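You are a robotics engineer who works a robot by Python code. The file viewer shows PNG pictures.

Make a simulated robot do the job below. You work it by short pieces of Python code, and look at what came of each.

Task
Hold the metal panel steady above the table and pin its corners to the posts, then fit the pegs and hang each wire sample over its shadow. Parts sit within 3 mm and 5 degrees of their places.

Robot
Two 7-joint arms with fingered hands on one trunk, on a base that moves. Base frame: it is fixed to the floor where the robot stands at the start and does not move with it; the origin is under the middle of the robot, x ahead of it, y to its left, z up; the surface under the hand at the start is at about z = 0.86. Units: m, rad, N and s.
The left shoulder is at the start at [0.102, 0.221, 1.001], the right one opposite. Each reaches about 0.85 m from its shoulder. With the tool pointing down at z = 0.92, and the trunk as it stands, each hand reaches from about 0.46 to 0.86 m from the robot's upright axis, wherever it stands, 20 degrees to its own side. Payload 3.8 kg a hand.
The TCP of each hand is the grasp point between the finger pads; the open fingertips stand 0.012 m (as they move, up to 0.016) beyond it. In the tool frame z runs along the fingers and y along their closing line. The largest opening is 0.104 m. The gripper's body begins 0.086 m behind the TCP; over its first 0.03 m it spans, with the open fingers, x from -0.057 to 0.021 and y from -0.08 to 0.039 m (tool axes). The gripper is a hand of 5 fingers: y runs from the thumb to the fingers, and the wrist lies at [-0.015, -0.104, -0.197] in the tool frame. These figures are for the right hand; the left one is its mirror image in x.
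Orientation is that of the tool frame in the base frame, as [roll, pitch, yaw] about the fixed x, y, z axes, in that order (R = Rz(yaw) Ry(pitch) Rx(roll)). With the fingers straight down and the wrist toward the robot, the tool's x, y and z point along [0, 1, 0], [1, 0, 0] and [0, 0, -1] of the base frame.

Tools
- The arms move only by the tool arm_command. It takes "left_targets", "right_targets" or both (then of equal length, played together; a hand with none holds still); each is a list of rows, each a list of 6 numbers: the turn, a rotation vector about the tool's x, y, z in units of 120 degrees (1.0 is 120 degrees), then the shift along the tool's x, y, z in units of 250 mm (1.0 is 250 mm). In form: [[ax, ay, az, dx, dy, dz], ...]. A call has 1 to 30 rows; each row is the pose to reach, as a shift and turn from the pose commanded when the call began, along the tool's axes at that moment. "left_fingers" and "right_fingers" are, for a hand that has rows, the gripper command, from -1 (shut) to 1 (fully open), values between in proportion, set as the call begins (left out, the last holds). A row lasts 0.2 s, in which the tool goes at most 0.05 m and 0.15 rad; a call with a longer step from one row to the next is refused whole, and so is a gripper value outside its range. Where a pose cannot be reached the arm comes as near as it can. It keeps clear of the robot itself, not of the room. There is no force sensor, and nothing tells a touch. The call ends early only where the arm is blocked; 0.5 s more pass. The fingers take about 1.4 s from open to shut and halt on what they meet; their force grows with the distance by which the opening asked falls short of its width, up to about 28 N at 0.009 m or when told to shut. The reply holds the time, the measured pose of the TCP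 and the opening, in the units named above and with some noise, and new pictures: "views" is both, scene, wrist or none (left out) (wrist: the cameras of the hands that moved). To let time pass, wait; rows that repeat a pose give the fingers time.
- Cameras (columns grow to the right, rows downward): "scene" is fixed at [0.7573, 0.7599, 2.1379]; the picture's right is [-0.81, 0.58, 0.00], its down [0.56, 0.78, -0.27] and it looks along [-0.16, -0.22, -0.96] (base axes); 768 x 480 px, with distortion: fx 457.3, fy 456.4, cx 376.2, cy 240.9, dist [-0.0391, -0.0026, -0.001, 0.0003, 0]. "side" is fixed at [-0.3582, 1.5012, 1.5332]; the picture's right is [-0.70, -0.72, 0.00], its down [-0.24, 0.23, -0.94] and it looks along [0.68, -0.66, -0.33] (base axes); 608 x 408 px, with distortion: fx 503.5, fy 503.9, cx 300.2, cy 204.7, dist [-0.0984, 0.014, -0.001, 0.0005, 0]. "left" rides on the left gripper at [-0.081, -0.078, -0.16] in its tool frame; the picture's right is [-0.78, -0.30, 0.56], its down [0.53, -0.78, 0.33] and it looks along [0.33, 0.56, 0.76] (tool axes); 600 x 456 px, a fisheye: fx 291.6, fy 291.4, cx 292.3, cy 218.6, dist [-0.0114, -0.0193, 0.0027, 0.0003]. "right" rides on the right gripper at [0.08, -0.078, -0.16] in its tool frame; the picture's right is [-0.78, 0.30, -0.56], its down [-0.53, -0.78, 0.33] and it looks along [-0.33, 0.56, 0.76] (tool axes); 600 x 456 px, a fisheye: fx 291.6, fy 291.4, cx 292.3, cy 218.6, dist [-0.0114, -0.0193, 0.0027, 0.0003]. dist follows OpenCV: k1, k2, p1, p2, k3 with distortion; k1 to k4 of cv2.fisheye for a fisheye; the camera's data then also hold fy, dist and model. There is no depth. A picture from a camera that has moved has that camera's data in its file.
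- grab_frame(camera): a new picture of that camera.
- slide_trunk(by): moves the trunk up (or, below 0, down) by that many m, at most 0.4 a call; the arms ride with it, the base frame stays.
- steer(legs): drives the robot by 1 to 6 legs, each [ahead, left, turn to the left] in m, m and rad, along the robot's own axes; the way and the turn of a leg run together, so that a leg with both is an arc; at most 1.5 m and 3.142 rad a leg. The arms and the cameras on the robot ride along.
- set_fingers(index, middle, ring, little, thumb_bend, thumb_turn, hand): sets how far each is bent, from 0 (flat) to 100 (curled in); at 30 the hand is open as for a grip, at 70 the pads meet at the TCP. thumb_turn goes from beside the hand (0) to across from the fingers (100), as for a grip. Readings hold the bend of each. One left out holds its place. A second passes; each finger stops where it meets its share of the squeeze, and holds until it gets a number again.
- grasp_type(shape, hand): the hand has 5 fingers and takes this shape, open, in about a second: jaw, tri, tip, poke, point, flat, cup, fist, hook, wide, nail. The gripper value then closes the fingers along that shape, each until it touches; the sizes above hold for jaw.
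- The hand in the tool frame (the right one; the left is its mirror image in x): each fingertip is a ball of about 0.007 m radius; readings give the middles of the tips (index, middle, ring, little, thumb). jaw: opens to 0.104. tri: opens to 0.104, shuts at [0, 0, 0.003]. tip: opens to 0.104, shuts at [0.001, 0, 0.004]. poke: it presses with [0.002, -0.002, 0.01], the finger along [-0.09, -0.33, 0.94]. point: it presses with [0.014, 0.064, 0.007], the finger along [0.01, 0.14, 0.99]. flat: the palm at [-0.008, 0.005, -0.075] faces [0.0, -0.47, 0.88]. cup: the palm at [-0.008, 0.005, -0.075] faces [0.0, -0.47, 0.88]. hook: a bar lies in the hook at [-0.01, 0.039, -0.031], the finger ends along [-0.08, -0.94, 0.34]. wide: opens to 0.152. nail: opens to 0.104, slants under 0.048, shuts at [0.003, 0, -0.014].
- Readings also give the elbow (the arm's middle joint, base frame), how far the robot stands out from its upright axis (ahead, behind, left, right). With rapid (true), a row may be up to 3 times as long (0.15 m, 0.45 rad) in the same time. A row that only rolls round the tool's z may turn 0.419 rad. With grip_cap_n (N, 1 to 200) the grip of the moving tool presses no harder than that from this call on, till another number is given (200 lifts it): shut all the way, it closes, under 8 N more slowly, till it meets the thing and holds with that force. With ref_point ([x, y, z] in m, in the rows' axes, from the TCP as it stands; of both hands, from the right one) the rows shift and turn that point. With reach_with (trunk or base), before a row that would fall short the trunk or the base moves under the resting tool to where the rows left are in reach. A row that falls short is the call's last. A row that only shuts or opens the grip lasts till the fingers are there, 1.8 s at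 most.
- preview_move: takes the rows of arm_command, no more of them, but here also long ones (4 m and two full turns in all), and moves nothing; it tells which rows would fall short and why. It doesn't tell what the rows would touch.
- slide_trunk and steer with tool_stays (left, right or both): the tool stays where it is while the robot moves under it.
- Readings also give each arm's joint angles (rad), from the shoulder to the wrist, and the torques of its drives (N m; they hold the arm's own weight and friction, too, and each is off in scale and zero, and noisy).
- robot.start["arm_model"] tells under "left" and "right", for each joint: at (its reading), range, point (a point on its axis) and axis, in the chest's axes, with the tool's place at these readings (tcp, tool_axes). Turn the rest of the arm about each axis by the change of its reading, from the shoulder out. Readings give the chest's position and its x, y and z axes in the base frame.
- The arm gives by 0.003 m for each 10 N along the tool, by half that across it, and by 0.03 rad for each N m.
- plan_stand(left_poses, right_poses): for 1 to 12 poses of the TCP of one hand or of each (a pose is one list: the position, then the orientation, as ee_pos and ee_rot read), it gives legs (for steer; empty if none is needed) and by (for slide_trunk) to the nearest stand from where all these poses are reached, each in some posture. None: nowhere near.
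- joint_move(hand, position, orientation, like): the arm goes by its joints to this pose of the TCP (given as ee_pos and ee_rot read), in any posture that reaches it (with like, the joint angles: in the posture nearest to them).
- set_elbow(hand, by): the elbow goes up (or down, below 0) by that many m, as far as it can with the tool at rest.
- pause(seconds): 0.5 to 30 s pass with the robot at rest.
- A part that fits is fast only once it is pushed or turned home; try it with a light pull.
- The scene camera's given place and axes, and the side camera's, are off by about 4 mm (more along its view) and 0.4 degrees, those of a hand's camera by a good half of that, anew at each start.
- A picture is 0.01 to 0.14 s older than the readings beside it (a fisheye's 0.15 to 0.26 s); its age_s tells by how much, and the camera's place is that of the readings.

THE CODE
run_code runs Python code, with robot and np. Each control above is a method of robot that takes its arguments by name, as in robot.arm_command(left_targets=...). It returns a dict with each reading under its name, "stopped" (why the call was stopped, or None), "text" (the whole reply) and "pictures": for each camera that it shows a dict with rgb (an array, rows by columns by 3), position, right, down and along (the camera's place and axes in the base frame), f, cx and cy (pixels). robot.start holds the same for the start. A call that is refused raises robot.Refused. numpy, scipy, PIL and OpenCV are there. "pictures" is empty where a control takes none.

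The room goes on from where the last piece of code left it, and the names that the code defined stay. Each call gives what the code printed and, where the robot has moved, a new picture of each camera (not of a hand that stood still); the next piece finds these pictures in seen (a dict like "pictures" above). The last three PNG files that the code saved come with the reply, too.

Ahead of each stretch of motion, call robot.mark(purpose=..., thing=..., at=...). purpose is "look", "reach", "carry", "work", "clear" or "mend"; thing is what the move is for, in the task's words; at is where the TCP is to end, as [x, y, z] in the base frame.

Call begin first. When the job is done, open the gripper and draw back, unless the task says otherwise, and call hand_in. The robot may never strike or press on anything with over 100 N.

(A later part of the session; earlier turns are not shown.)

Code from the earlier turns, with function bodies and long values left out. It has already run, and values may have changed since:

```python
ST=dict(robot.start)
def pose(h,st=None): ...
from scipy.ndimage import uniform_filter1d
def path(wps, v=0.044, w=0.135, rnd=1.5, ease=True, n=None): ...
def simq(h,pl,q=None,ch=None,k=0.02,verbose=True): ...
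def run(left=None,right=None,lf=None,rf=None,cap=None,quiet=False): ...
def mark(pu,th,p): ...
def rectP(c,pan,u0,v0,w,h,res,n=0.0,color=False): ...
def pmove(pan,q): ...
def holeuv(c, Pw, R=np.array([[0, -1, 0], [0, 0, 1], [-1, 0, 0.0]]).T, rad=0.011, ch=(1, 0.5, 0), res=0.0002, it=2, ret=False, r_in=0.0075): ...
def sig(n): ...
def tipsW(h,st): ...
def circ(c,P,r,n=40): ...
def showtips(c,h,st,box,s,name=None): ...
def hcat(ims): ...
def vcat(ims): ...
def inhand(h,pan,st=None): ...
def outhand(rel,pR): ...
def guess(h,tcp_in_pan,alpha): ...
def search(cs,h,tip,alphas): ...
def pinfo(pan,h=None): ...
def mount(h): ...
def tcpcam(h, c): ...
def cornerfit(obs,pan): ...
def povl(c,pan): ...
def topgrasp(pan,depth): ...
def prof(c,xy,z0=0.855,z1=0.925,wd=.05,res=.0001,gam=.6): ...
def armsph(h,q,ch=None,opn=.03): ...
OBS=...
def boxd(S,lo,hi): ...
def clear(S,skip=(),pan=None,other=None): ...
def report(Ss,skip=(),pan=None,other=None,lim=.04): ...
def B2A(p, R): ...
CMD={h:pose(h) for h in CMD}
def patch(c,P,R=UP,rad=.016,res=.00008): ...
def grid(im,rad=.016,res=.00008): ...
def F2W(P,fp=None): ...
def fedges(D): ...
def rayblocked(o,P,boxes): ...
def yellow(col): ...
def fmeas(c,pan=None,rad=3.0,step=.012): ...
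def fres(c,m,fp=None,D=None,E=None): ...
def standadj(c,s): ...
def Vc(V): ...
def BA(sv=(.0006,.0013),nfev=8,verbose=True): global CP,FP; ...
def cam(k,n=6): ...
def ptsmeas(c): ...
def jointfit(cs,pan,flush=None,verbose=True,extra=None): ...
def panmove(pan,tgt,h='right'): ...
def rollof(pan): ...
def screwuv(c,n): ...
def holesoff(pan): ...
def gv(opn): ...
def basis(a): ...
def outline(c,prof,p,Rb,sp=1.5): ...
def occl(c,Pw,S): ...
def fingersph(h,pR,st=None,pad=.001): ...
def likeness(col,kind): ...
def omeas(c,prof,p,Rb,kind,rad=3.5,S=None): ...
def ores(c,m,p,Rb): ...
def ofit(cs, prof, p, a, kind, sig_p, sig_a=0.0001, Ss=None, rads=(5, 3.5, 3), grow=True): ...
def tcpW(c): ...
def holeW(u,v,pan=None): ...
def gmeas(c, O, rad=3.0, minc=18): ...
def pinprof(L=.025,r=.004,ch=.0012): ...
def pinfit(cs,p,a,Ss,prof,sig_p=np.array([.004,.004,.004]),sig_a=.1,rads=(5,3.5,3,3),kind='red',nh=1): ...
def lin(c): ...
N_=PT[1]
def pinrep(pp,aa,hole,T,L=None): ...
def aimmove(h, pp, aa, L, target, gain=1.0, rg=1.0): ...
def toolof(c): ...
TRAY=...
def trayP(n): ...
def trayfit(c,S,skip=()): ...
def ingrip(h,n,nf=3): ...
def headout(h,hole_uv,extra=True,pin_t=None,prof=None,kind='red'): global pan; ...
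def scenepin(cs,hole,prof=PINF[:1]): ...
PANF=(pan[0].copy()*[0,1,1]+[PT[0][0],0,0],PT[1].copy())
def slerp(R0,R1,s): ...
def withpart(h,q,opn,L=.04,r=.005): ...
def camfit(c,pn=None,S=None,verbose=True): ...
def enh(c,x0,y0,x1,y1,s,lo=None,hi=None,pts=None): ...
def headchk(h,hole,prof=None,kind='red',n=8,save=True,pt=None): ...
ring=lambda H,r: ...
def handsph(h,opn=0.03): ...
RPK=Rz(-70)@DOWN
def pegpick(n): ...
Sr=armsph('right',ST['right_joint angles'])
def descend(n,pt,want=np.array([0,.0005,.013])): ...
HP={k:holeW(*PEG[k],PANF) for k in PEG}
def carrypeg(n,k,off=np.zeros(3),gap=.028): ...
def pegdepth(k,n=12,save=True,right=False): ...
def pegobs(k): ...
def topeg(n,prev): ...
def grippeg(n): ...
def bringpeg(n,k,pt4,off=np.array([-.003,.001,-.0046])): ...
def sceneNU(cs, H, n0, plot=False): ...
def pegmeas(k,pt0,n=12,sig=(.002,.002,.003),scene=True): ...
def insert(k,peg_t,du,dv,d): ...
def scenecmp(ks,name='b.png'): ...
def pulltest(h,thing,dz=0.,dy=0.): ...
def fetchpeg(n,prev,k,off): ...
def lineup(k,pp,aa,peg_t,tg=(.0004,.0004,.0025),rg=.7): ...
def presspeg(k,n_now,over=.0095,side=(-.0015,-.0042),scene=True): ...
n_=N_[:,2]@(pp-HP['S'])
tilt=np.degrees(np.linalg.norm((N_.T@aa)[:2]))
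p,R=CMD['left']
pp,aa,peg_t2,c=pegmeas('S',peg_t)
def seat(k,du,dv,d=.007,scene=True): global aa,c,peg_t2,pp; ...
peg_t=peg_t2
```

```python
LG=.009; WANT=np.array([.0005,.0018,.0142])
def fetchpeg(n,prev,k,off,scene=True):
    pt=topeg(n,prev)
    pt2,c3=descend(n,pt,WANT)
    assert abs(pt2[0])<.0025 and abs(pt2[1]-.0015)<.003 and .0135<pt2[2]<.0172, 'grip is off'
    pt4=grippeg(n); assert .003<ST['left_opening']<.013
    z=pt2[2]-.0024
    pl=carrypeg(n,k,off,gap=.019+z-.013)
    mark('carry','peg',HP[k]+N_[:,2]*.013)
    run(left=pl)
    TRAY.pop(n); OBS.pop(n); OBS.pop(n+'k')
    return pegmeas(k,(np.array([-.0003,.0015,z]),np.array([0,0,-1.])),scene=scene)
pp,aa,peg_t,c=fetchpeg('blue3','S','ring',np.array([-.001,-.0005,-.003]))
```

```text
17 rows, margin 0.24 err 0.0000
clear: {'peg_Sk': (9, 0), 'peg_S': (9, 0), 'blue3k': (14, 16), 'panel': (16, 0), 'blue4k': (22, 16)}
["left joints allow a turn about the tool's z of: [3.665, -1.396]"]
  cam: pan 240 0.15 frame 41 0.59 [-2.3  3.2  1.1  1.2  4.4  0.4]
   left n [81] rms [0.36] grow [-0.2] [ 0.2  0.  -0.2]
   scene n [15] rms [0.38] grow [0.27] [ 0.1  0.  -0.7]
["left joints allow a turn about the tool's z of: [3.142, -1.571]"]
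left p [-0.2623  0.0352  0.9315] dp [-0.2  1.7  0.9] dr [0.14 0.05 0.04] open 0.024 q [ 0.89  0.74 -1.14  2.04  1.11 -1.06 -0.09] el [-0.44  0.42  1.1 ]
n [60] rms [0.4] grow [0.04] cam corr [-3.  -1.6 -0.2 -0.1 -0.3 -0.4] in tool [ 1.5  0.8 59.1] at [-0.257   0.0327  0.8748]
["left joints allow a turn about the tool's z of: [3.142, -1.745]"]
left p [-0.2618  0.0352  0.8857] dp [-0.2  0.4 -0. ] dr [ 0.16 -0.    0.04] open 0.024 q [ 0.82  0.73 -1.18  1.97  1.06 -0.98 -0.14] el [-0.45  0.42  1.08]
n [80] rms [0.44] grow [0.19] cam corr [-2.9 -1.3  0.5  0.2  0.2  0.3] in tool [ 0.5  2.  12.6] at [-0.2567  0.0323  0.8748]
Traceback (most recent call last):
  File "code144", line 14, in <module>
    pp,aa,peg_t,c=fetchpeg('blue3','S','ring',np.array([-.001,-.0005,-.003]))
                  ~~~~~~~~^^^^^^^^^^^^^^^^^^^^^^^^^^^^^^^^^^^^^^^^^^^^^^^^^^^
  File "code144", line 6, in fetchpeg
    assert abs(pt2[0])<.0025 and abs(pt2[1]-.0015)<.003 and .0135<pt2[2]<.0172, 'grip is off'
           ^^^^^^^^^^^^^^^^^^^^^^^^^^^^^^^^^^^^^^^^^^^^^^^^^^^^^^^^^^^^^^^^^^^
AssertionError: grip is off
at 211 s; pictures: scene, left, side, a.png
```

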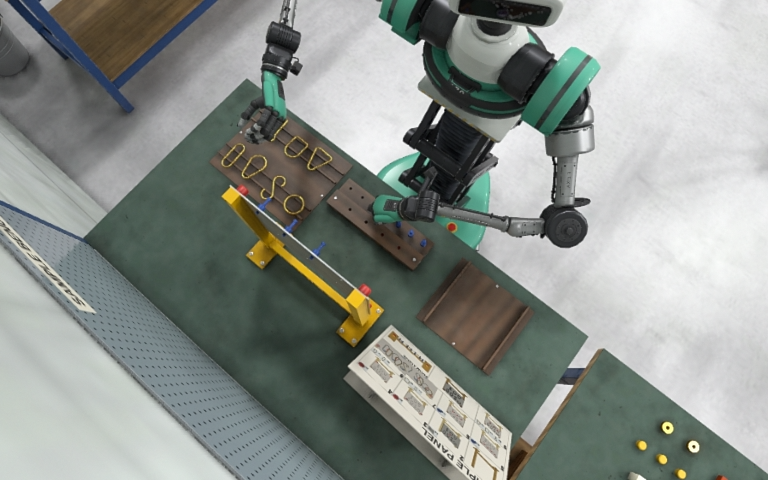

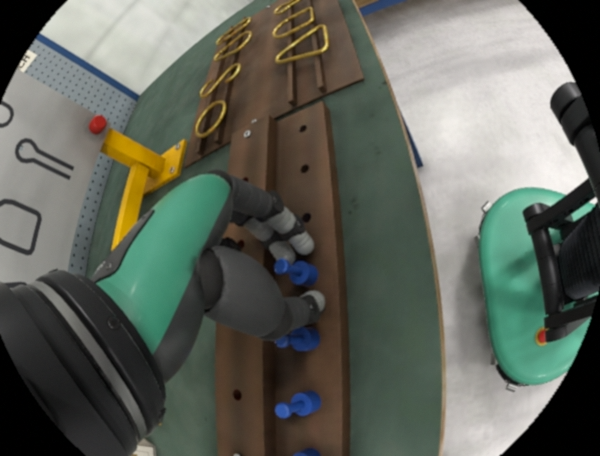

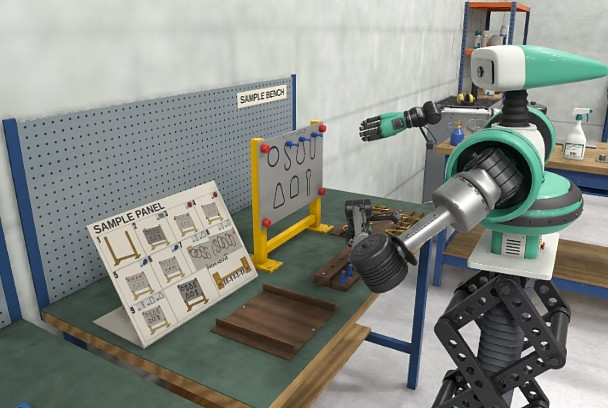

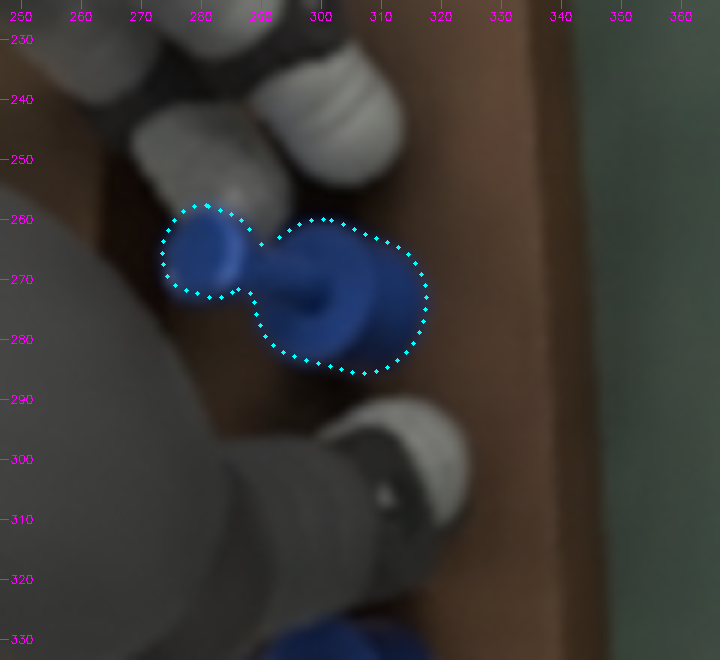

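```python
p,R=CMD['left']; run(left=[(p+[0,0,.0028],R)],quiet=True)
pt2,c3=ingrip('left','blue3',6)
def takepeg(n,k,off,pt2,scene=True):
    pt4=grippeg(n); assert .003<ST['left_opening']<.013
    z=pt2[2]-.0018
    pl=carrypeg(n,k,off,gap=.019+z-.013)
    mark('carry','peg',HP[k]+N_[:,2]*.013)
    run(left=pl)
    TRAY.pop(n); OBS.pop(n); OBS.pop(n+'k')
    return pegmeas(k,(np.array([-.0003,.0015,z]),np.array([0,0,-1.])),scene=scene)
pp,aa,peg_t,c=takepeg('blue3','ring',np.array([-.001,-.0005,-.003]),pt2)
```

```text
["left joints allow a turn about the tool's z of: [3.142, -1.745]"]
n [80] rms [0.37] grow [0.16] cam corr [-1.9 -0.2  1.5 -0.4  0.2 -0.1] in tool [ 0.1  1.5 14.5] at [-0.2569  0.0325  0.8748]
["left joints allow a turn about the tool's z of: [3.142, -1.745]"]
[[-0.0083, 0.0085, 0.0047], [0.0088, 0.0095, 0.004], [-0.0006, -0.0133, 0.0029]] 0.0059
n [46] rms [0.53] grow [0.49] cam corr [-2.2 -0.5  0.6 -0.   0.1 -0.4] in tool [ 0.7 -0.2 15.4] at [-0.2571  0.0344  0.8748]
18 rows, margin 0.22 err 0.0000
clear: {'panel': (6, 14), 'pinTL': (24, 14), 'postL': (31, 14), 'blue4k': (34, 0), 'peg_Sk': (36, 14), 'trayR': (39, 0)}
["left joints allow a turn about the tool's z of: [3.665, -1.571]"]
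left p [-0.0324  0.1137  1.2078] dp [ 0.6 -1.4  1.2] dr [ 0.13 -0.31  0.09] open 0.0065 q [ 1.25  0.92 -1.16  1.96  0.54 -0.44 -0.86] el [-0.44  0.46  1.19]
  cam: pan 252 0.11 frame 67 0.49 [-1.9  2.2  1.5  3.   5.6  0.3]
   n [43] rms [0.27] grow [-0.37] | scene n 14.9 (was 16.0), u 0.2 vs -0.8
  head [ 0.   0.4 14.9] tip [0.4 0.2 6. ] axis [-2.3  1.3] in tool [-0.2 -0.2 13.9] [-0.6  2.9]
at 218 s; pictures: scene, left, side, a.png
```

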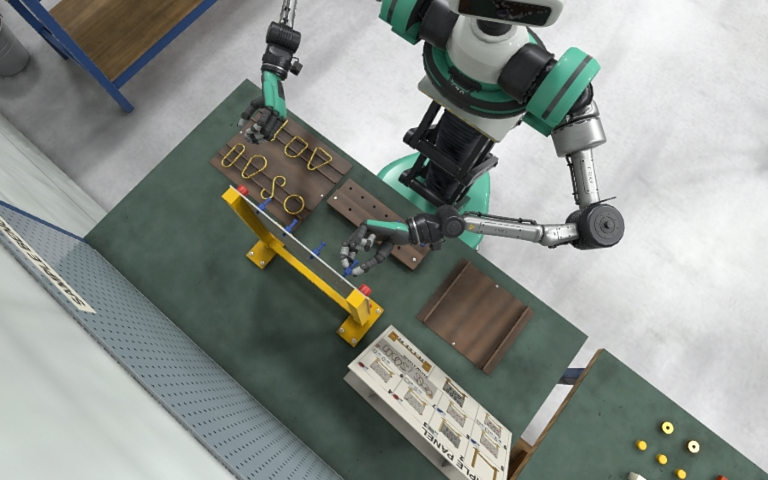

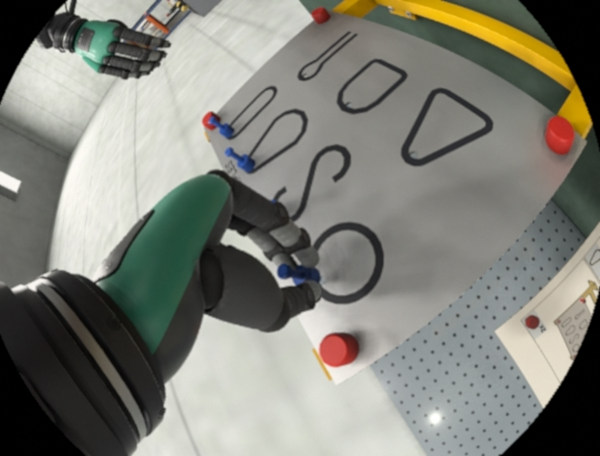

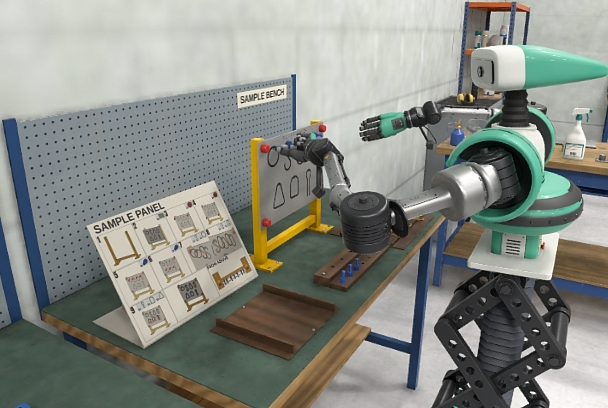

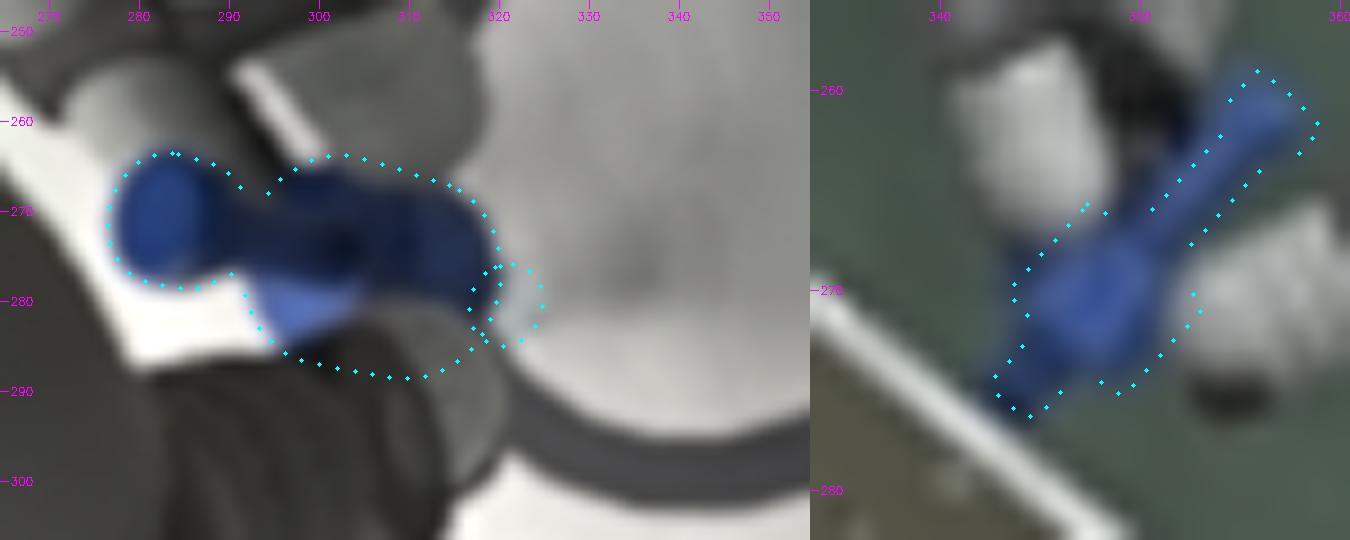

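```python
print(seat('ring',-.0004,-.0002,.0115)); scenecmp(['S','ring'])
```

```text
["left joints allow a turn about the tool's z of: [3.665, -1.571]"]
left p [-0.0231  0.1155  1.2083] dp [-1.5  0.   1.9] dr [ 0.13 -0.31  0.09] open 0.007 q [ 1.27  0.91 -1.18  1.92  0.56 -0.42 -0.88] el [-0.43  0.46  1.19]
  cam: pan 248 0.11 frame 47 0.50 [-2.6  2.7  0.5 -1.6  3.8  2.9]
   n [45] rms [0.28] grow [-0.19] | scene n 6.6 (was 6.9), u -0.3 vs -0.4
  head [-0.2  1.1  6.6] tip [ 0.   0.4 -2.4] axis [-1.5  4.1] in tool [-0.4  0.2 14.3] [-3.6  2.6]
["left joints allow a turn about the tool's z of: [3.665, -1.571]"]
left p [-0.0154  0.1142  1.2071] dp [-8.4 -2.8  4.9] dr [-0.05 -0.62 -0.28] open 0.0055 q [ 1.28  0.89 -1.19  1.87  0.58 -0.39 -0.9 ] el [-0.43  0.45  1.19]
  cam: pan 240 0.10 frame 41 0.64 [-4.   2.4  0.3  1.1  6.7  1.4]
   n [42] rms [0.23] grow [-0.08] | scene n -0.4 (was -0.9), u 0.7 vs 1.0
  head [ 0.5  0.2 -0.4] tip [ 0.4  0.1 -9.4] axis [0.8 0.6] in tool [-0.1  0.1 13.4] [-1.  -0.6]
["left joints allow a turn about the tool's z of: [3.665, -1.571]"]
left p [-0.0194  0.1168  1.2078] dp [2.1 1.3 0.8] dr [ 0.19 -0.13  0.22] open 0.0069 q [ 1.28  0.9  -1.18  1.91  0.57 -0.42 -0.89] el [-0.43  0.46  1.19]
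  cam: pan 241 0.11 frame 42 0.64 [-3.   2.1  0.7  2.1  4.6  1.6]
   n [50] rms [0.37] grow [-0.26] | scene n -0.0 (was 1.4), u -0.6 vs -0.6
  head [-0.4  0.3 -0. ] tip [-0.3  0.1 -9. ] axis [-0.7  0.7] in tool [-0.   0.1 15. ] [-0.3  1.2]
True
at 221 s; pictures: scene, left, side, a.png, b.png
```

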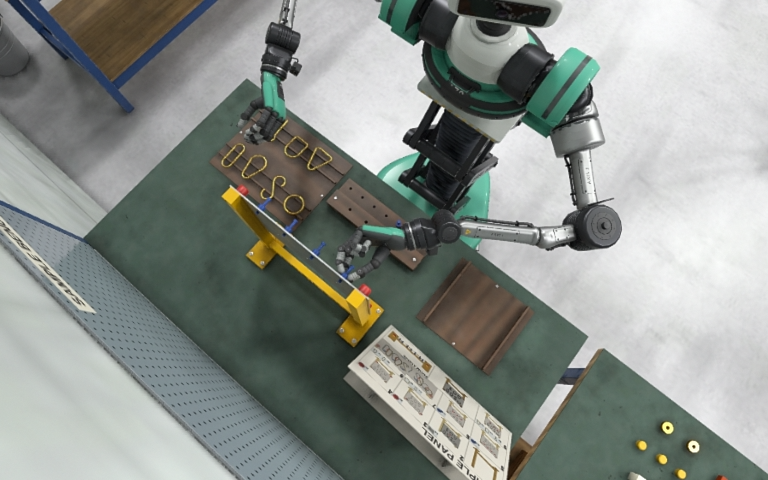

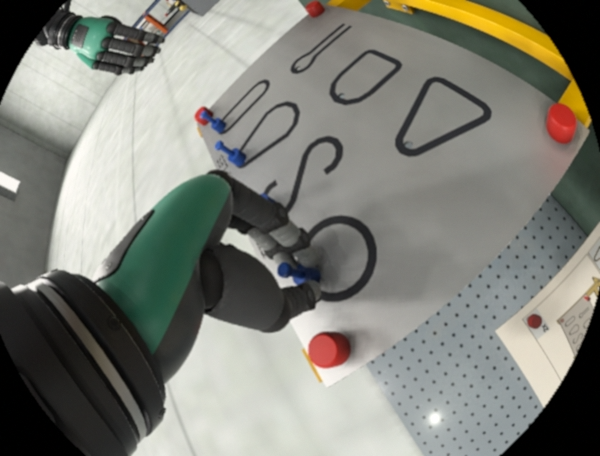

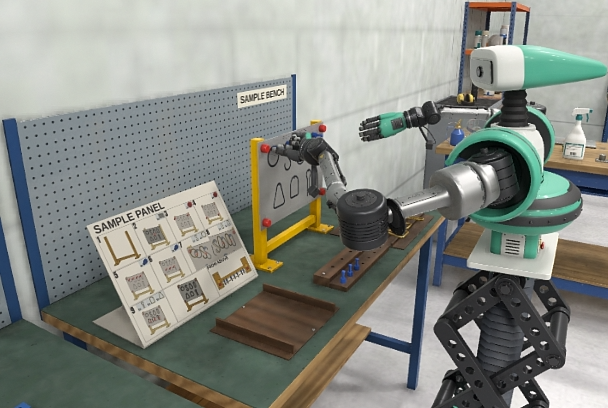

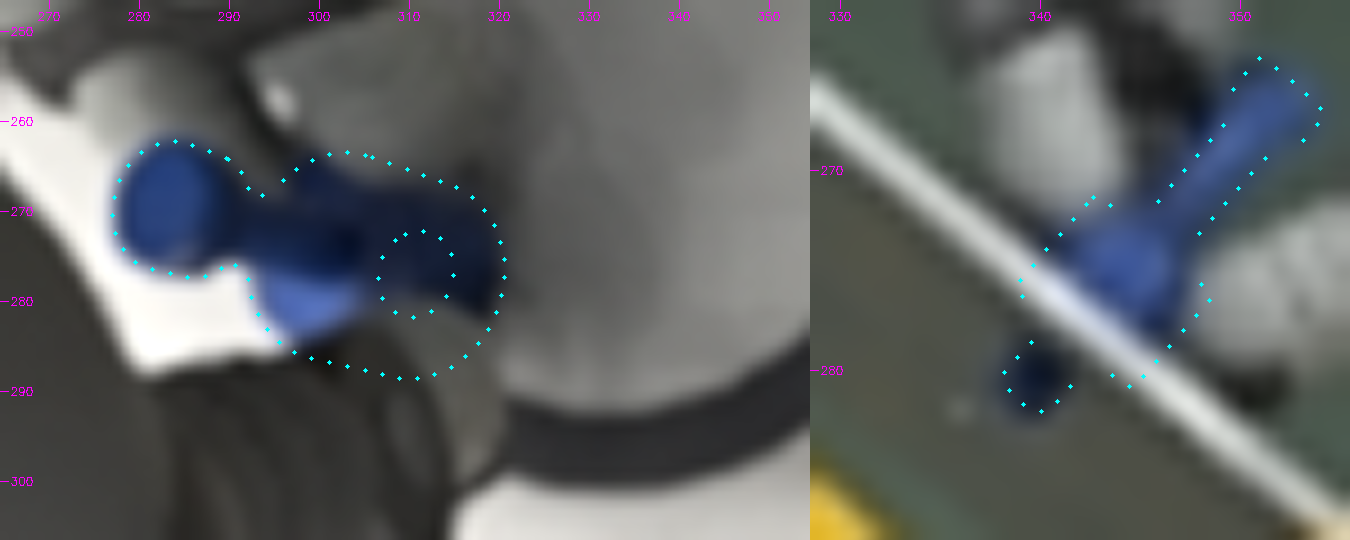

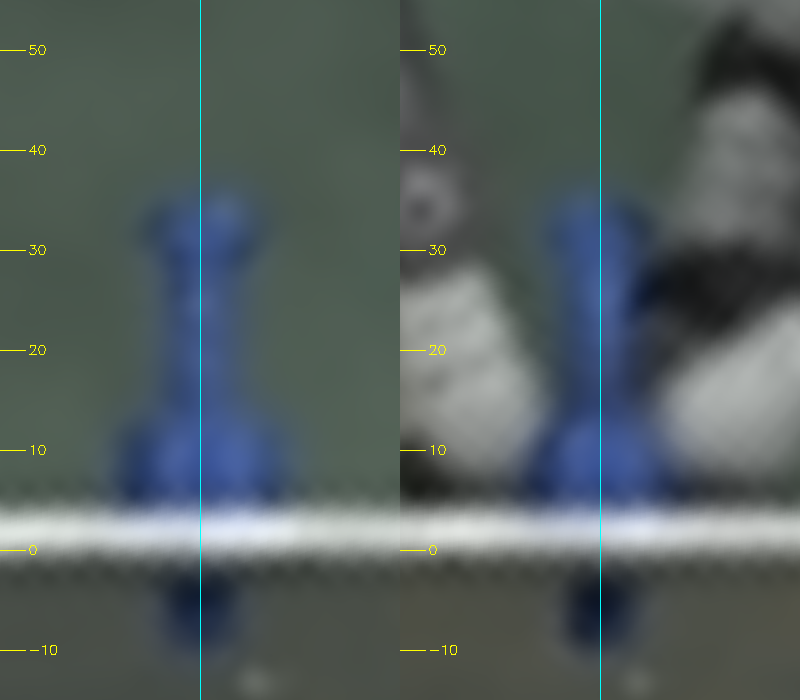

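```python
WANT=np.array([.0005,.0018,.015])
def topeg(n,prev):
    pegobs(prev)
    p,R=CMD['left']; pk=trayP(n)+[-.0052,.0014,.0108]; back=p+[-.045,0,0]
    m=back*.5+(pk+[0,0,.07])*.5; m[0]=-.165
    pl=path([(p,R),(back,R,.025),(m,slerp(R,RPK,.5)),(pk+[0,0,.075],RPK),(pk+[0,0,.045],RPK,.025)])
    o=simq('left',pl,verbose=False); print(len(pl),'rows, margin %.2f'%o[:,12].min(),'err %.4f'%o[:,7].max()); assert o[:,12].min()>.08
    report([armsph('left',q[:7],opn=.026) for q in o],pan=PANF,other=Sr,lim=.025)
    mark('clear','peg',back)
    run(left=[CMD['left']],lf=gv(.026),cap=200,quiet=True)
    c=pegdepth(prev,8,save=False)
    mark('reach','peg',pk)
    run(left=pl)
    pt,c2=ingrip('left',n,8); return pt
def fetchpeg(n,prev,k,off,scene=True):
    global pt2
    pt=topeg(n,prev)
    pt2,c3=descend(n,pt,WANT)
    assert abs(pt2[0])<.0025 and abs(pt2[1]-.0015)<.003 and .0132<pt2[2]<.0172, 'grip is off'
    return takepeg(n,k,off,pt2,scene)
pp,aa,peg_t,c=fetchpeg('blue4','ring','cot',np.array([-.002,0,-.003]))
scenecmp(['ring','cot'])
```

```text
17 rows, margin 0.27 err 0.0000
clear: {'peg_ringk': (8, 0), 'peg_ring': (11, 0), 'blue4k': (14, 16), 'pinTL': (17, 0), 'panel': (18, 0), 'blue5k': (21, 16), 'postL': (24, 0)}
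["left joints allow a turn about the tool's z of: [3.665, -1.571]"]
  cam: pan 241 0.11 frame 46 0.59 [-2.9  1.4 -0.2  2.3  6.1  0.4]
   left n [75] rms [0.39] grow [-0.27] [ 0.1 -0.   0.2]
   scene n [18] rms [0.57] grow [0.18] [ 0.   0.  -0.4]
["left joints allow a turn about the tool's z of: [3.142, -1.745]"]
left p [-0.2609  0.0801  0.9302] dp [ 1.   1.  -0.4] dr [-0.02  0.12 -0.02] open 0.0257 q [ 0.92  0.9  -1.17  2.08  1.23 -0.98 -0.17] el [-0.46  0.46  1.13]
n [59] rms [0.35] grow [0.08] cam corr [-4.  -1.2 -1.4  0.2  0.1  0.3] in tool [ 0.9 -0.1 59. ] at [-0.2569  0.0774  0.8748]
["left joints allow a turn about the tool's z of: [3.142, -2.793]"]
left p [-0.2597  0.0796  0.8882] dp [ 2.4 -1.4  1.6] dr [-0.12 -0.1  -0.13] open 0.0257 q [ 0.88  0.89 -1.23  2.01  1.19 -0.89 -0.22] el [-0.47  0.46  1.11]
n [79] rms [0.48] grow [0.24] cam corr [-2.  -4.  -1.   0.4  0.2  0.1] in tool [ 0.2  2.5 15.5] at [-0.2569  0.0774  0.8748]
["left joints allow a turn about the tool's z of: [3.142, -2.793]"]
[[-0.0082, 0.0113, 0.0042], [0.009, 0.0124, 0.0038], [0.0008, -0.0121, 0.0033]] 0.0076
n [51] rms [0.53] grow [0.22] cam corr [-1.6 -2.7  0.3  0.2  0.2  0.3] in tool [-0.4  2.3 14.2] at [-0.2572  0.0777  0.8748]
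18 rows, margin 0.36 err 0.0000
clear: {'panel': (8, 14), 'trayR': (34, 0), 'blue5k': (35, 0), 'trayB': (39, 0)}
["left joints allow a turn about the tool's z of: [2.269, -0.524]"]
left p [-0.0356 -0.0928  1.0928] dp [ 0.1 -1.4  2.2] dr [ 0.18  0.25 -0.15] open 0.0066 q [ 1.19  0.32 -1.41  1.61 -0.18 -0.63 -0.34] el [-0.36  0.31  1.13]
  cam: pan 89 0.17 frame 91 0.35 [-2.   3.   0.1  3.   3.8 -1.9]
   n [47] rms [0.55] grow [0.01] | scene n 16.8 (was 17.8), u -5.7 vs 1.5
  head [ 1.6  1.6 16.8] tip [1.6 2.  7.8] axis [-0.4 -3. ] in tool [ 0.4  1.5 14.7] [3.5 0. ]
at 233 s; pictures: scene, left, side, a.png, b.png
```

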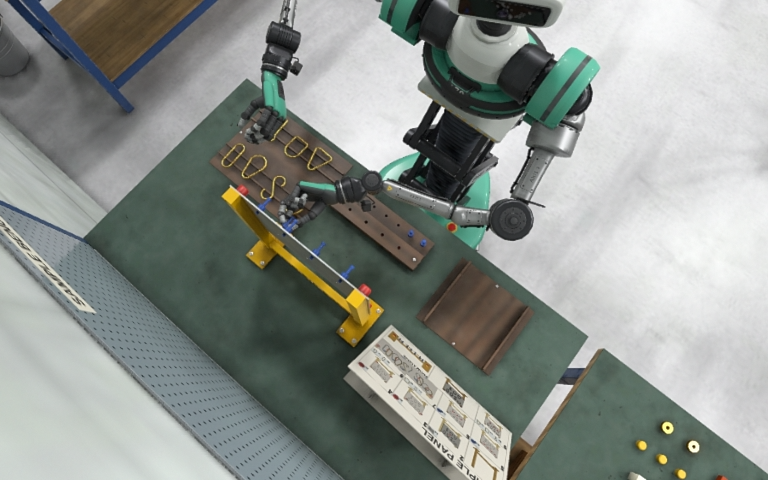

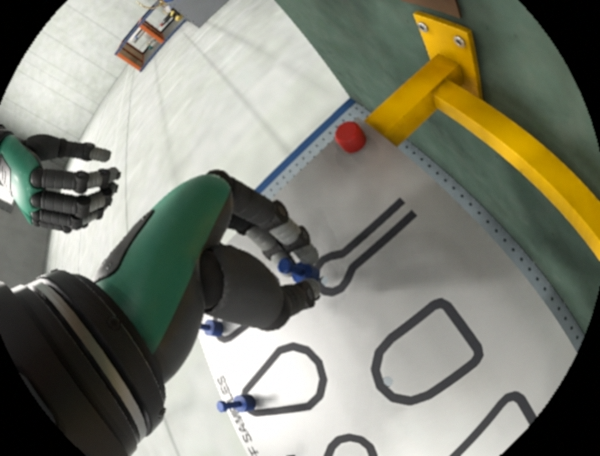

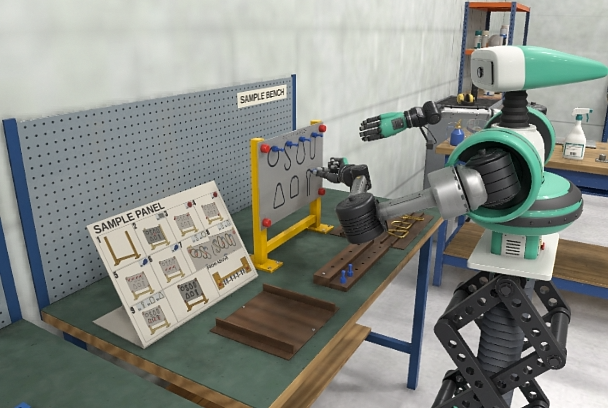

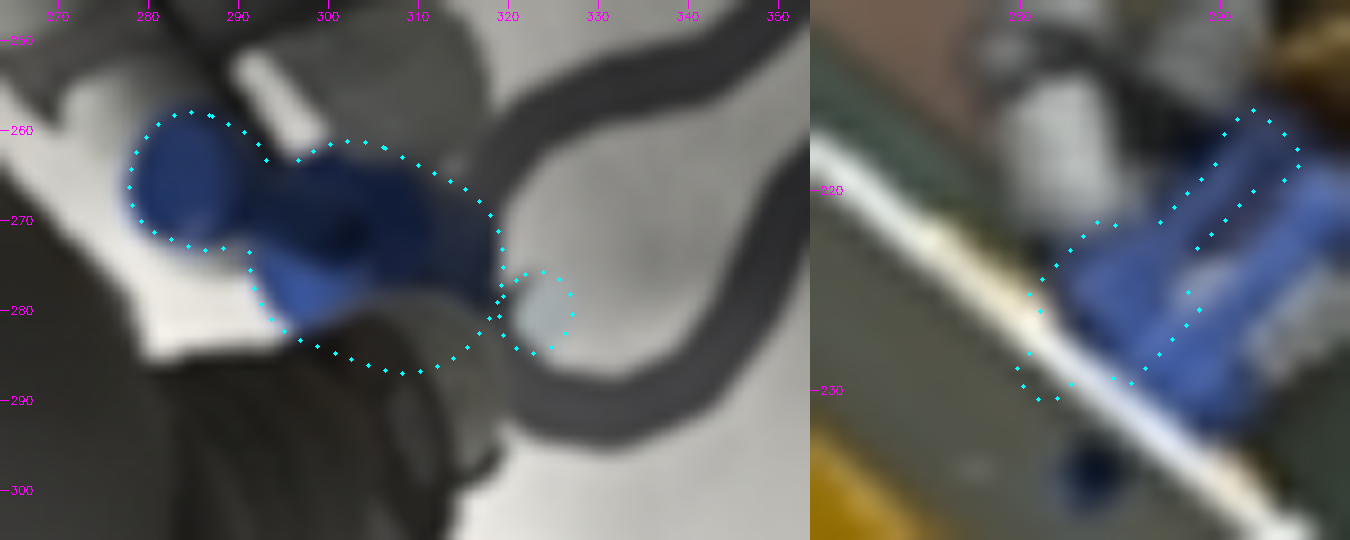

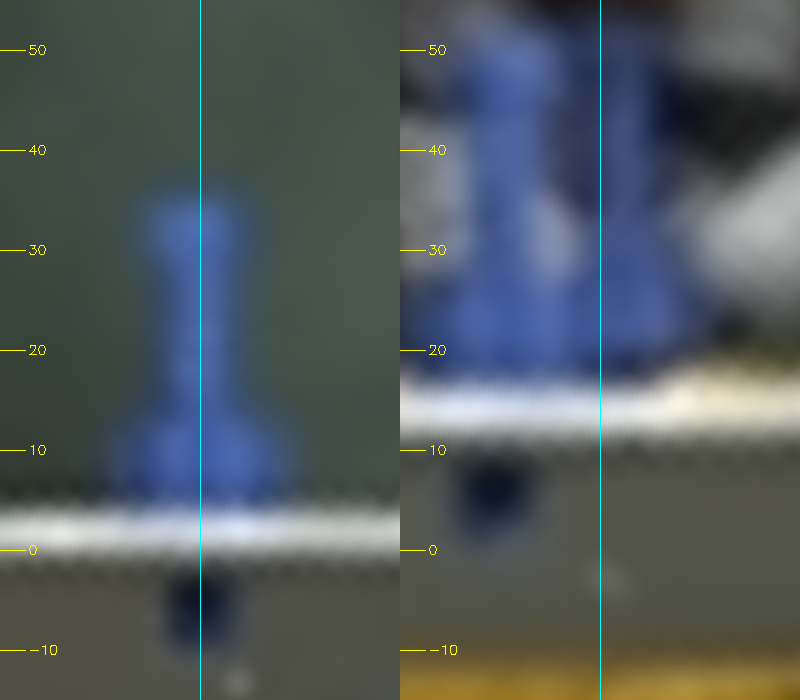

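```python
UW=[0.002]
def sceneNU(cs,H,n0,plot=False):
    res=.0002; im=rectP(cs,(H,np.array([N_[:,0],N_[:,2],-N_[:,1]]).T),-.012,n0+.046,.024,.036,res,color=True)
    bl=np.clip(im[...,2]-.5*(im[...,0]+im[...,1]),0,None); ns=n0+.046-np.arange(im.shape[0])*res; us=-.012+np.arange(im.shape[1])*res
    win=np.abs(us-UW[0])<.003
    pr=bl[:,win].mean(1); pr=uniform_filter1d(pr,3); pr-=pr[:15].min()
    top=np.percentile(pr[(ns>n0+.026)&(ns<n0+.033)],70); i=int(np.argmax(pr>top/2)); ne=ns[i]
    sel=(ns<ne-.006)&(ns>ne-.016); w=np.clip(bl[sel]-.35*bl[sel][:,win].max(),0,None).sum(0)*(np.abs(us-UW[0])<.005); uc=(w*us).sum()/w.sum()
    return ne,uc
cs=cam('scene',40); UW[0]=0; print([np.round(np.array(sceneNU(cs,HP[k],0))*1e3,1) for k in ('ring','S','oval')]); UW[0]=.002; print(sceneNU(cs,HP['cot'],.018))
pp,aa,peg_t,c=pegmeas('cot',(np.array([0,.001,.0137]),peg_t[1]),scene=False)
pp,aa,peg_t,c=lineup('cot',pp,aa,peg_t,(.0001,.0001,.0035))
```

```text
[array([35.2,  0. ]), array([35. ,  0.1]), array([34.6,  0.5])]
(np.float64(0.0524), np.float64(0.0019420246821017177))
  cam: pan 89 0.17 frame 91 0.36 [-2.   3.   0.1  3.   3.8 -1.9]
  head [ 1.1  1.2 17.8] tip [1.2 1.7 8.8] axis [-0.5 -3. ] in tool [ 0.   1.1 13.8] [3.6 0. ]
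["left joints allow a turn about the tool's z of: [2.269, -0.524]"]
left p [-0.0318 -0.0908  1.0918] dp [-1.3 -0.3  1.8] dr [-0.17 -0.37  0.17] open 0.0076 q [ 1.21  0.31 -1.42  1.6  -0.13 -0.63 -0.35] el [-0.36  0.31  1.13]
  cam: pan 80 0.18 frame 88 0.27 [-2.   1.8  1.5 -0.5  0.1  0.8]
   n [45] rms [0.58] grow [-0.02] | scene n 13.1 (was 13.9), u -0.5 vs 0.4
  head [ 0.6  0.6 13.1] tip [0.7 0.7 4.1] axis [-0.6 -0.9] in tool [-0.   2.  14.7] [2.9 0.8]
at 234 s; pictures: scene, left, side, a.png
```

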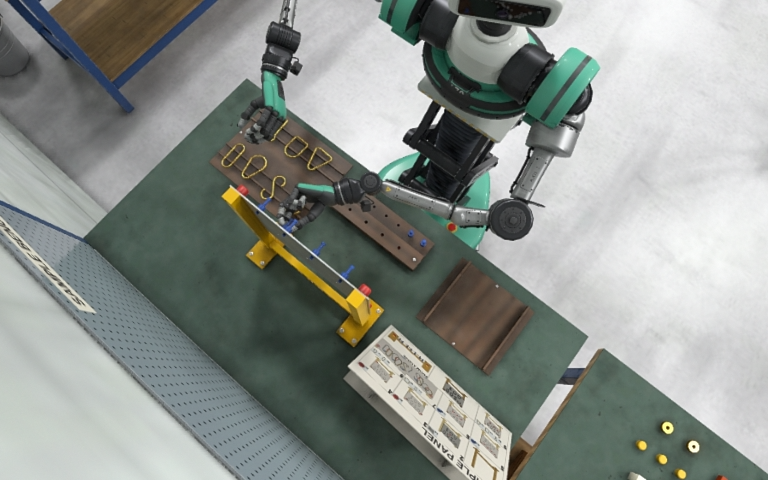

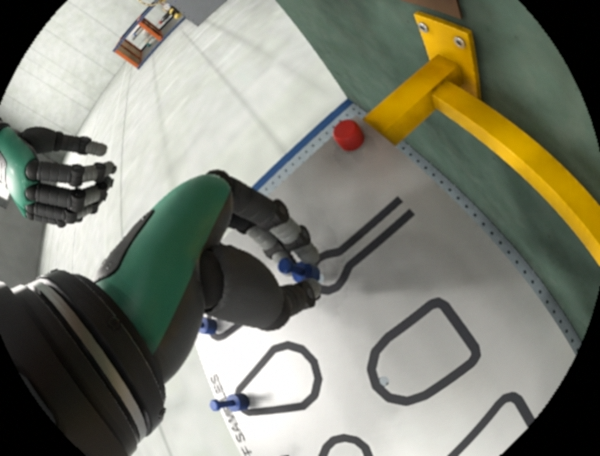

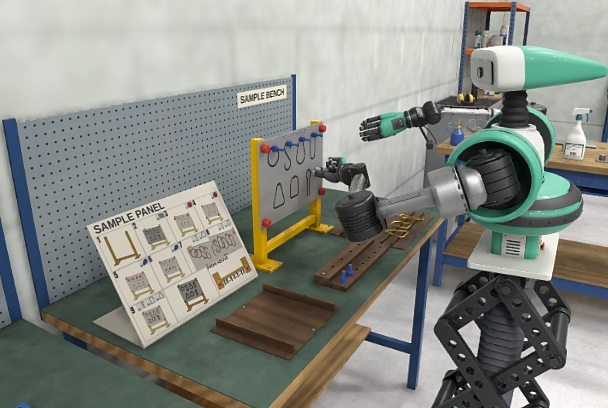

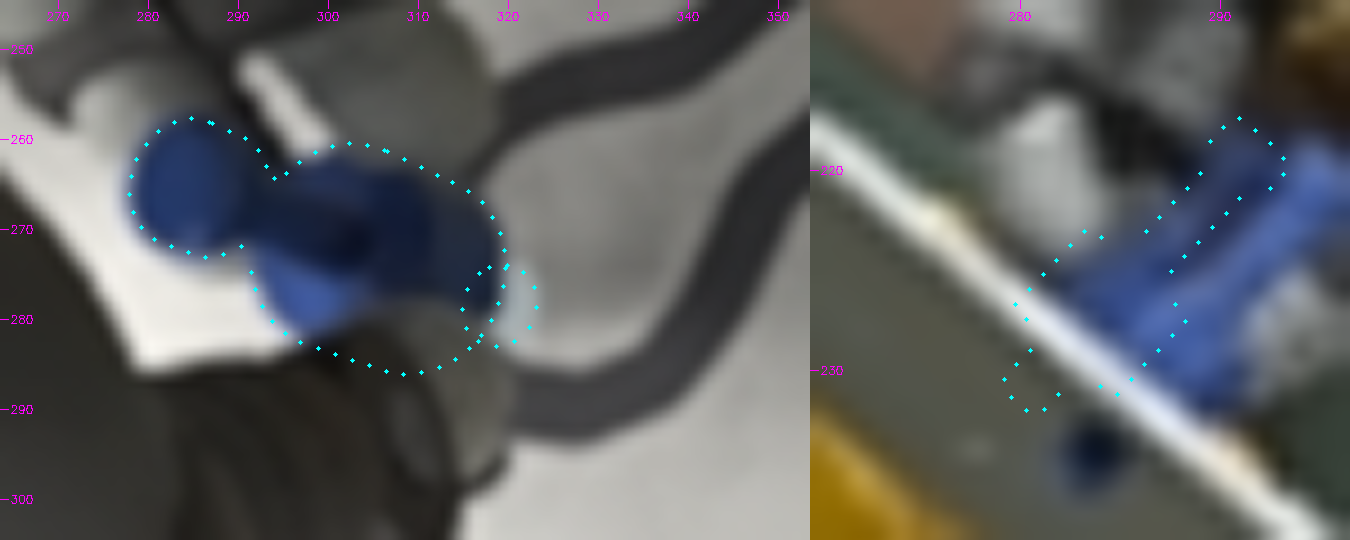

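```python
SIDE=[-.0012,-.0025]
def seat(k,du,dv,d=.007,scene=True):
    global pp,aa,peg_t2,c
    mark('carry','peg',HP[k]+N_[:,2]*.013)
    p,R=CMD['left']; p1=p+N_@[du,dv,0]
    run(left=[(p1+N_@[0,0,-d*s],R) for s in ((.1,.3,.65,1) if np.hypot(du,dv)>.0005 else (.25,.6,1))])
    pp,aa,peg_t2,c=pegmeas(k,peg_t,scene=scene)
    n_=N_[:,2]@(pp-HP[k]); tilt=np.degrees(np.linalg.norm((N_.T@aa)[:2]))
    if n_<.007 and tilt<5:
        pp,aa,peg_t2,c=presspeg(k,n_,side=SIDE,scene=scene)
        if N_[:,2]@(pp-HP[k])<.0012:
            pulltest('left','peg',-SIDE[1]*.9,SIDE[0]); pp,aa,peg_t2,c=pegmeas(k,peg_t2,scene=scene); return True
    return False
print(seat('cot',-.0005,-.0005,.0105)); scenecmp(['ring','cot'])
```

```text
["left joints allow a turn about the tool's z of: [2.094, -0.524]"]
left p [-0.0241 -0.0915  1.0923] dp [-4.1 -1.5  2.8] dr [ 0.16 -0.01 -0.09] open 0.0088 q [ 1.22  0.3  -1.42  1.56 -0.11 -0.61 -0.36] el [-0.36  0.3   1.14]
  cam: pan 77 0.19 frame 88 0.32 [-0.5  2.1 -0.3  2.9  1.7  0.3]
   n [45] rms [0.31] grow [-0.05] | scene n 9.3 (was 7.5), u 0.9 vs 1.3
  head [-0.7 -1.   9.3] tip [-1.3 -1.7  0.3] axis [3.8 4.2] in tool [-1.1  0.3 12.9] [-2.4 -2.9]
False
at 235 s; pictures: scene, left, side, a.png, b.png
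```

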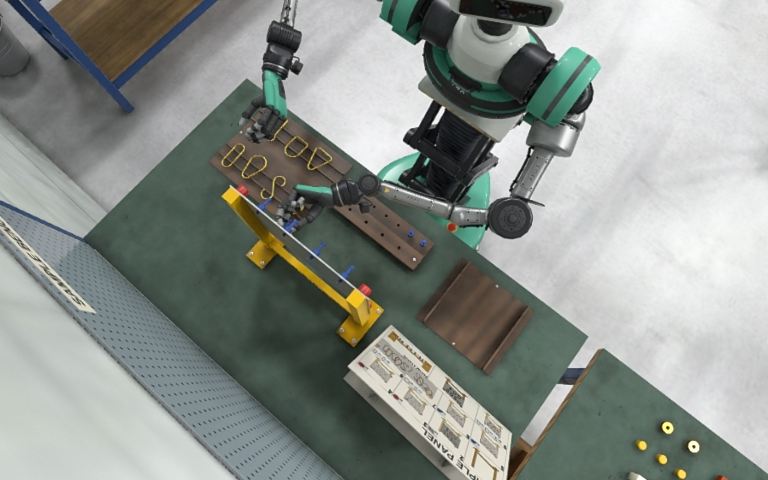

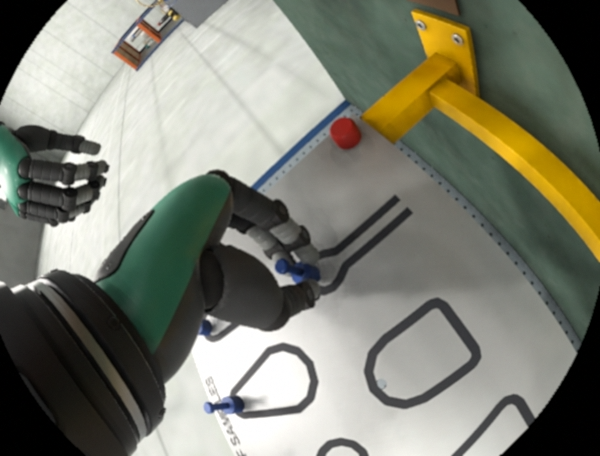

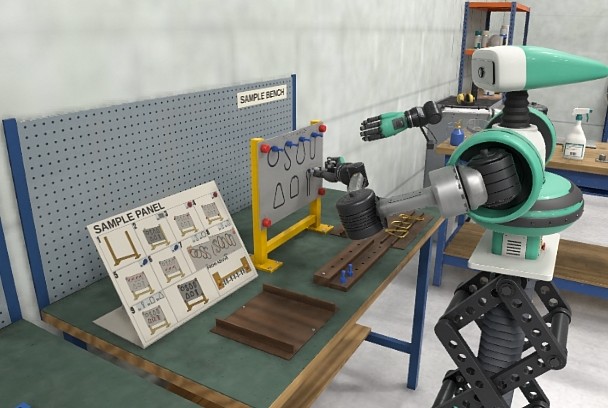

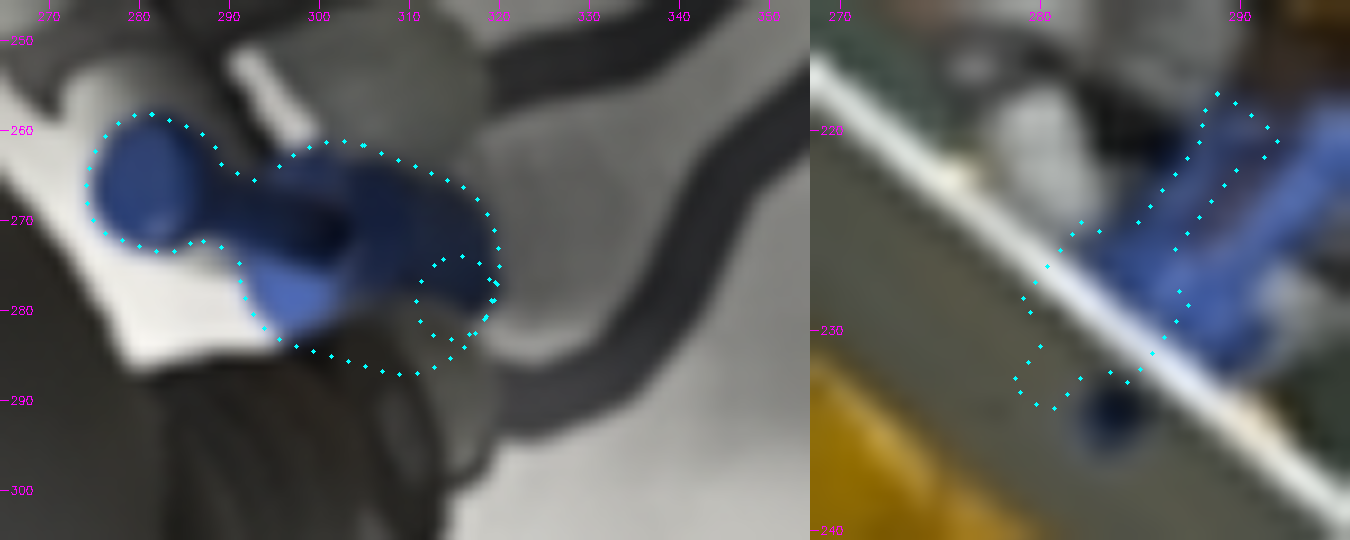

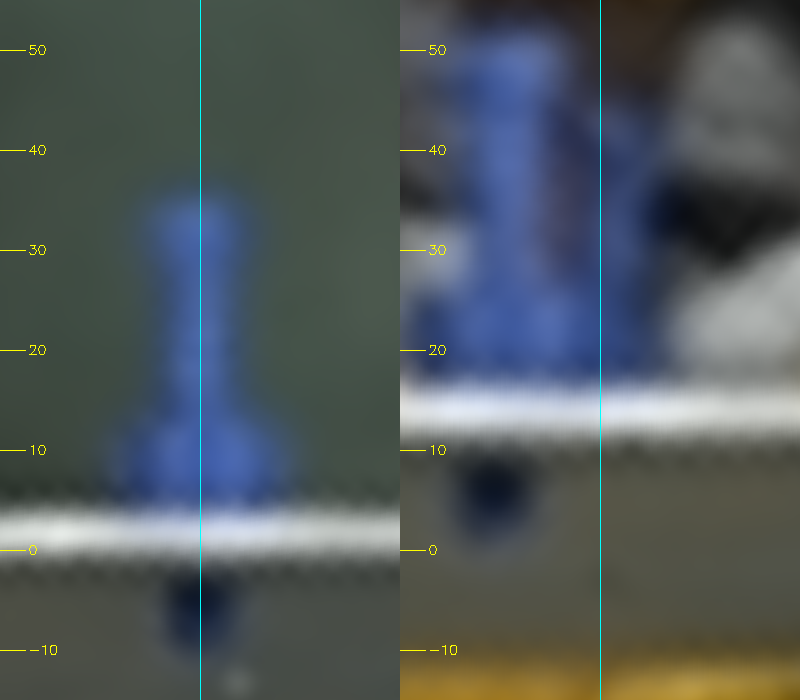

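```python
p,R=CMD['left']; mark('mend','peg',p+N_@[0,0,.006])
run(left=[(p+N_@[0,0,.004],R),(p+N_@[.0007,.0008,.0065],R)])
pp,aa,peg_t2,c=pegmeas('cot',(np.array([0,.001,.0134]),peg_t[1]))
```

```text
["left joints allow a turn about the tool's z of: [2.094, -0.524]"]
left p [-0.0259 -0.0911  1.0916] dp [ 0.6 -0.4  1.3] dr [ 0.29 -0.04  0.19] open 0.0081 q [ 1.22  0.3  -1.42  1.58 -0.11 -0.62 -0.36] el [-0.36  0.31  1.13]
  cam: pan 78 0.18 frame 91 0.31 [-2.2  2.4  0.7  3.5  0.7 -1.7]
   n [51] rms [0.38] grow [-0.06] | scene n 9.1 (was 9.1), u 0.4 vs 1.3
  head [ 0.2 -0.9  9.1] tip [-0.1 -1.5  0.1] axis [1.9 3.3] in tool [-0.3  1.6 13.5] [-1.1 -1.2]
at 236 s; pictures: scene, side, a.png
```

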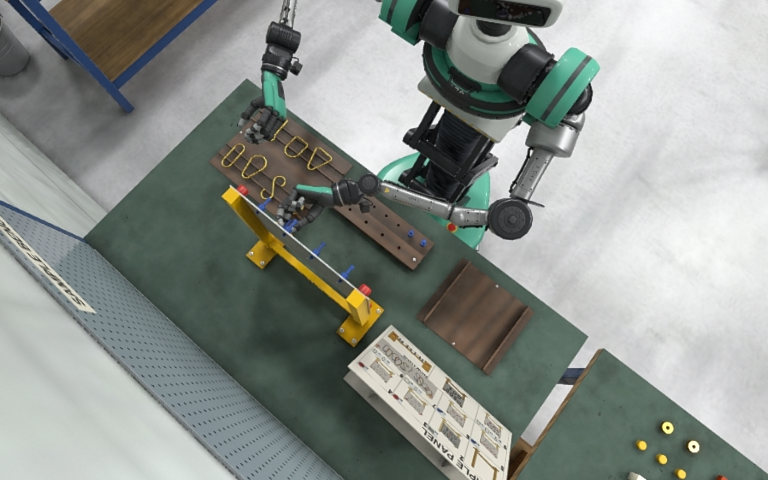

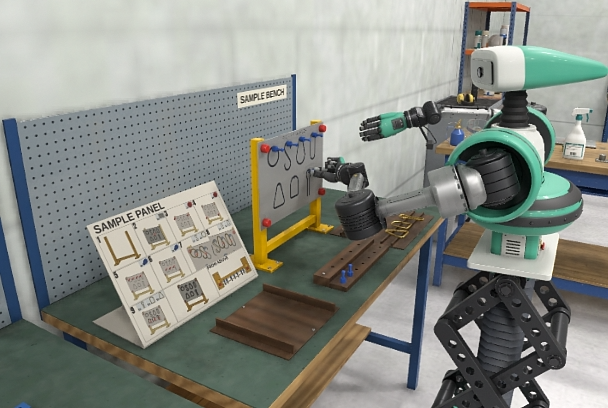

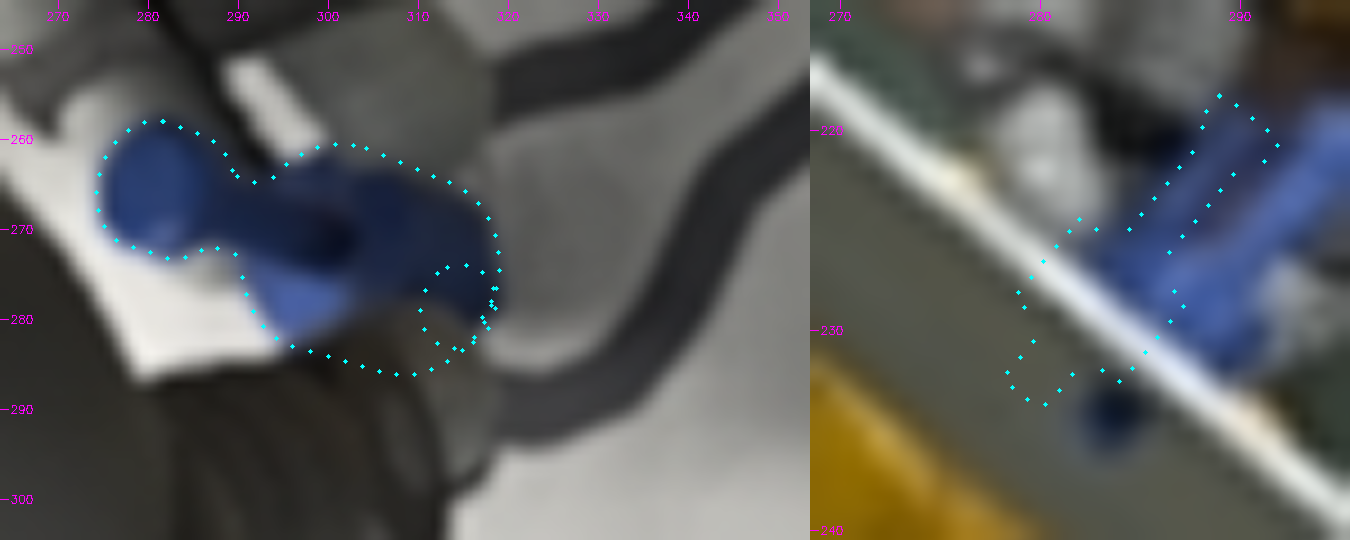

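```python
p,R=CMD['left']
run(left=[(p+N_@[0,.0012,0],R)])
pp,aa,peg_t2,c=pegmeas('cot',peg_t2)
```

```text
["left joints allow a turn about the tool's z of: [2.094, -0.524]"]
left p [-0.0252 -0.0919  1.0933] dp [ 1.3 -1.3  1.8] dr [ 0.25 -0.15  0.18] open 0.008 q [ 1.22  0.3  -1.42  1.58 -0.1  -0.62 -0.36] el [-0.36  0.31  1.14]
  cam: pan 76 0.18 frame 87 0.28 [-1.   2.8 -0.4  4.   1.  -0.2]
   n [50] rms [0.3] grow [-0.03] | scene n 9.3 (was 8.7), u 0.9 vs 0.4
  head [0.1 0.3 9.3] tip [0.1 0.4 0.3] axis [ 0.3 -0.3] in tool [-0.6  1.5 13.1] [ 2.7 -0.2]
at 237 s; pictures: scene, side, a.png
```

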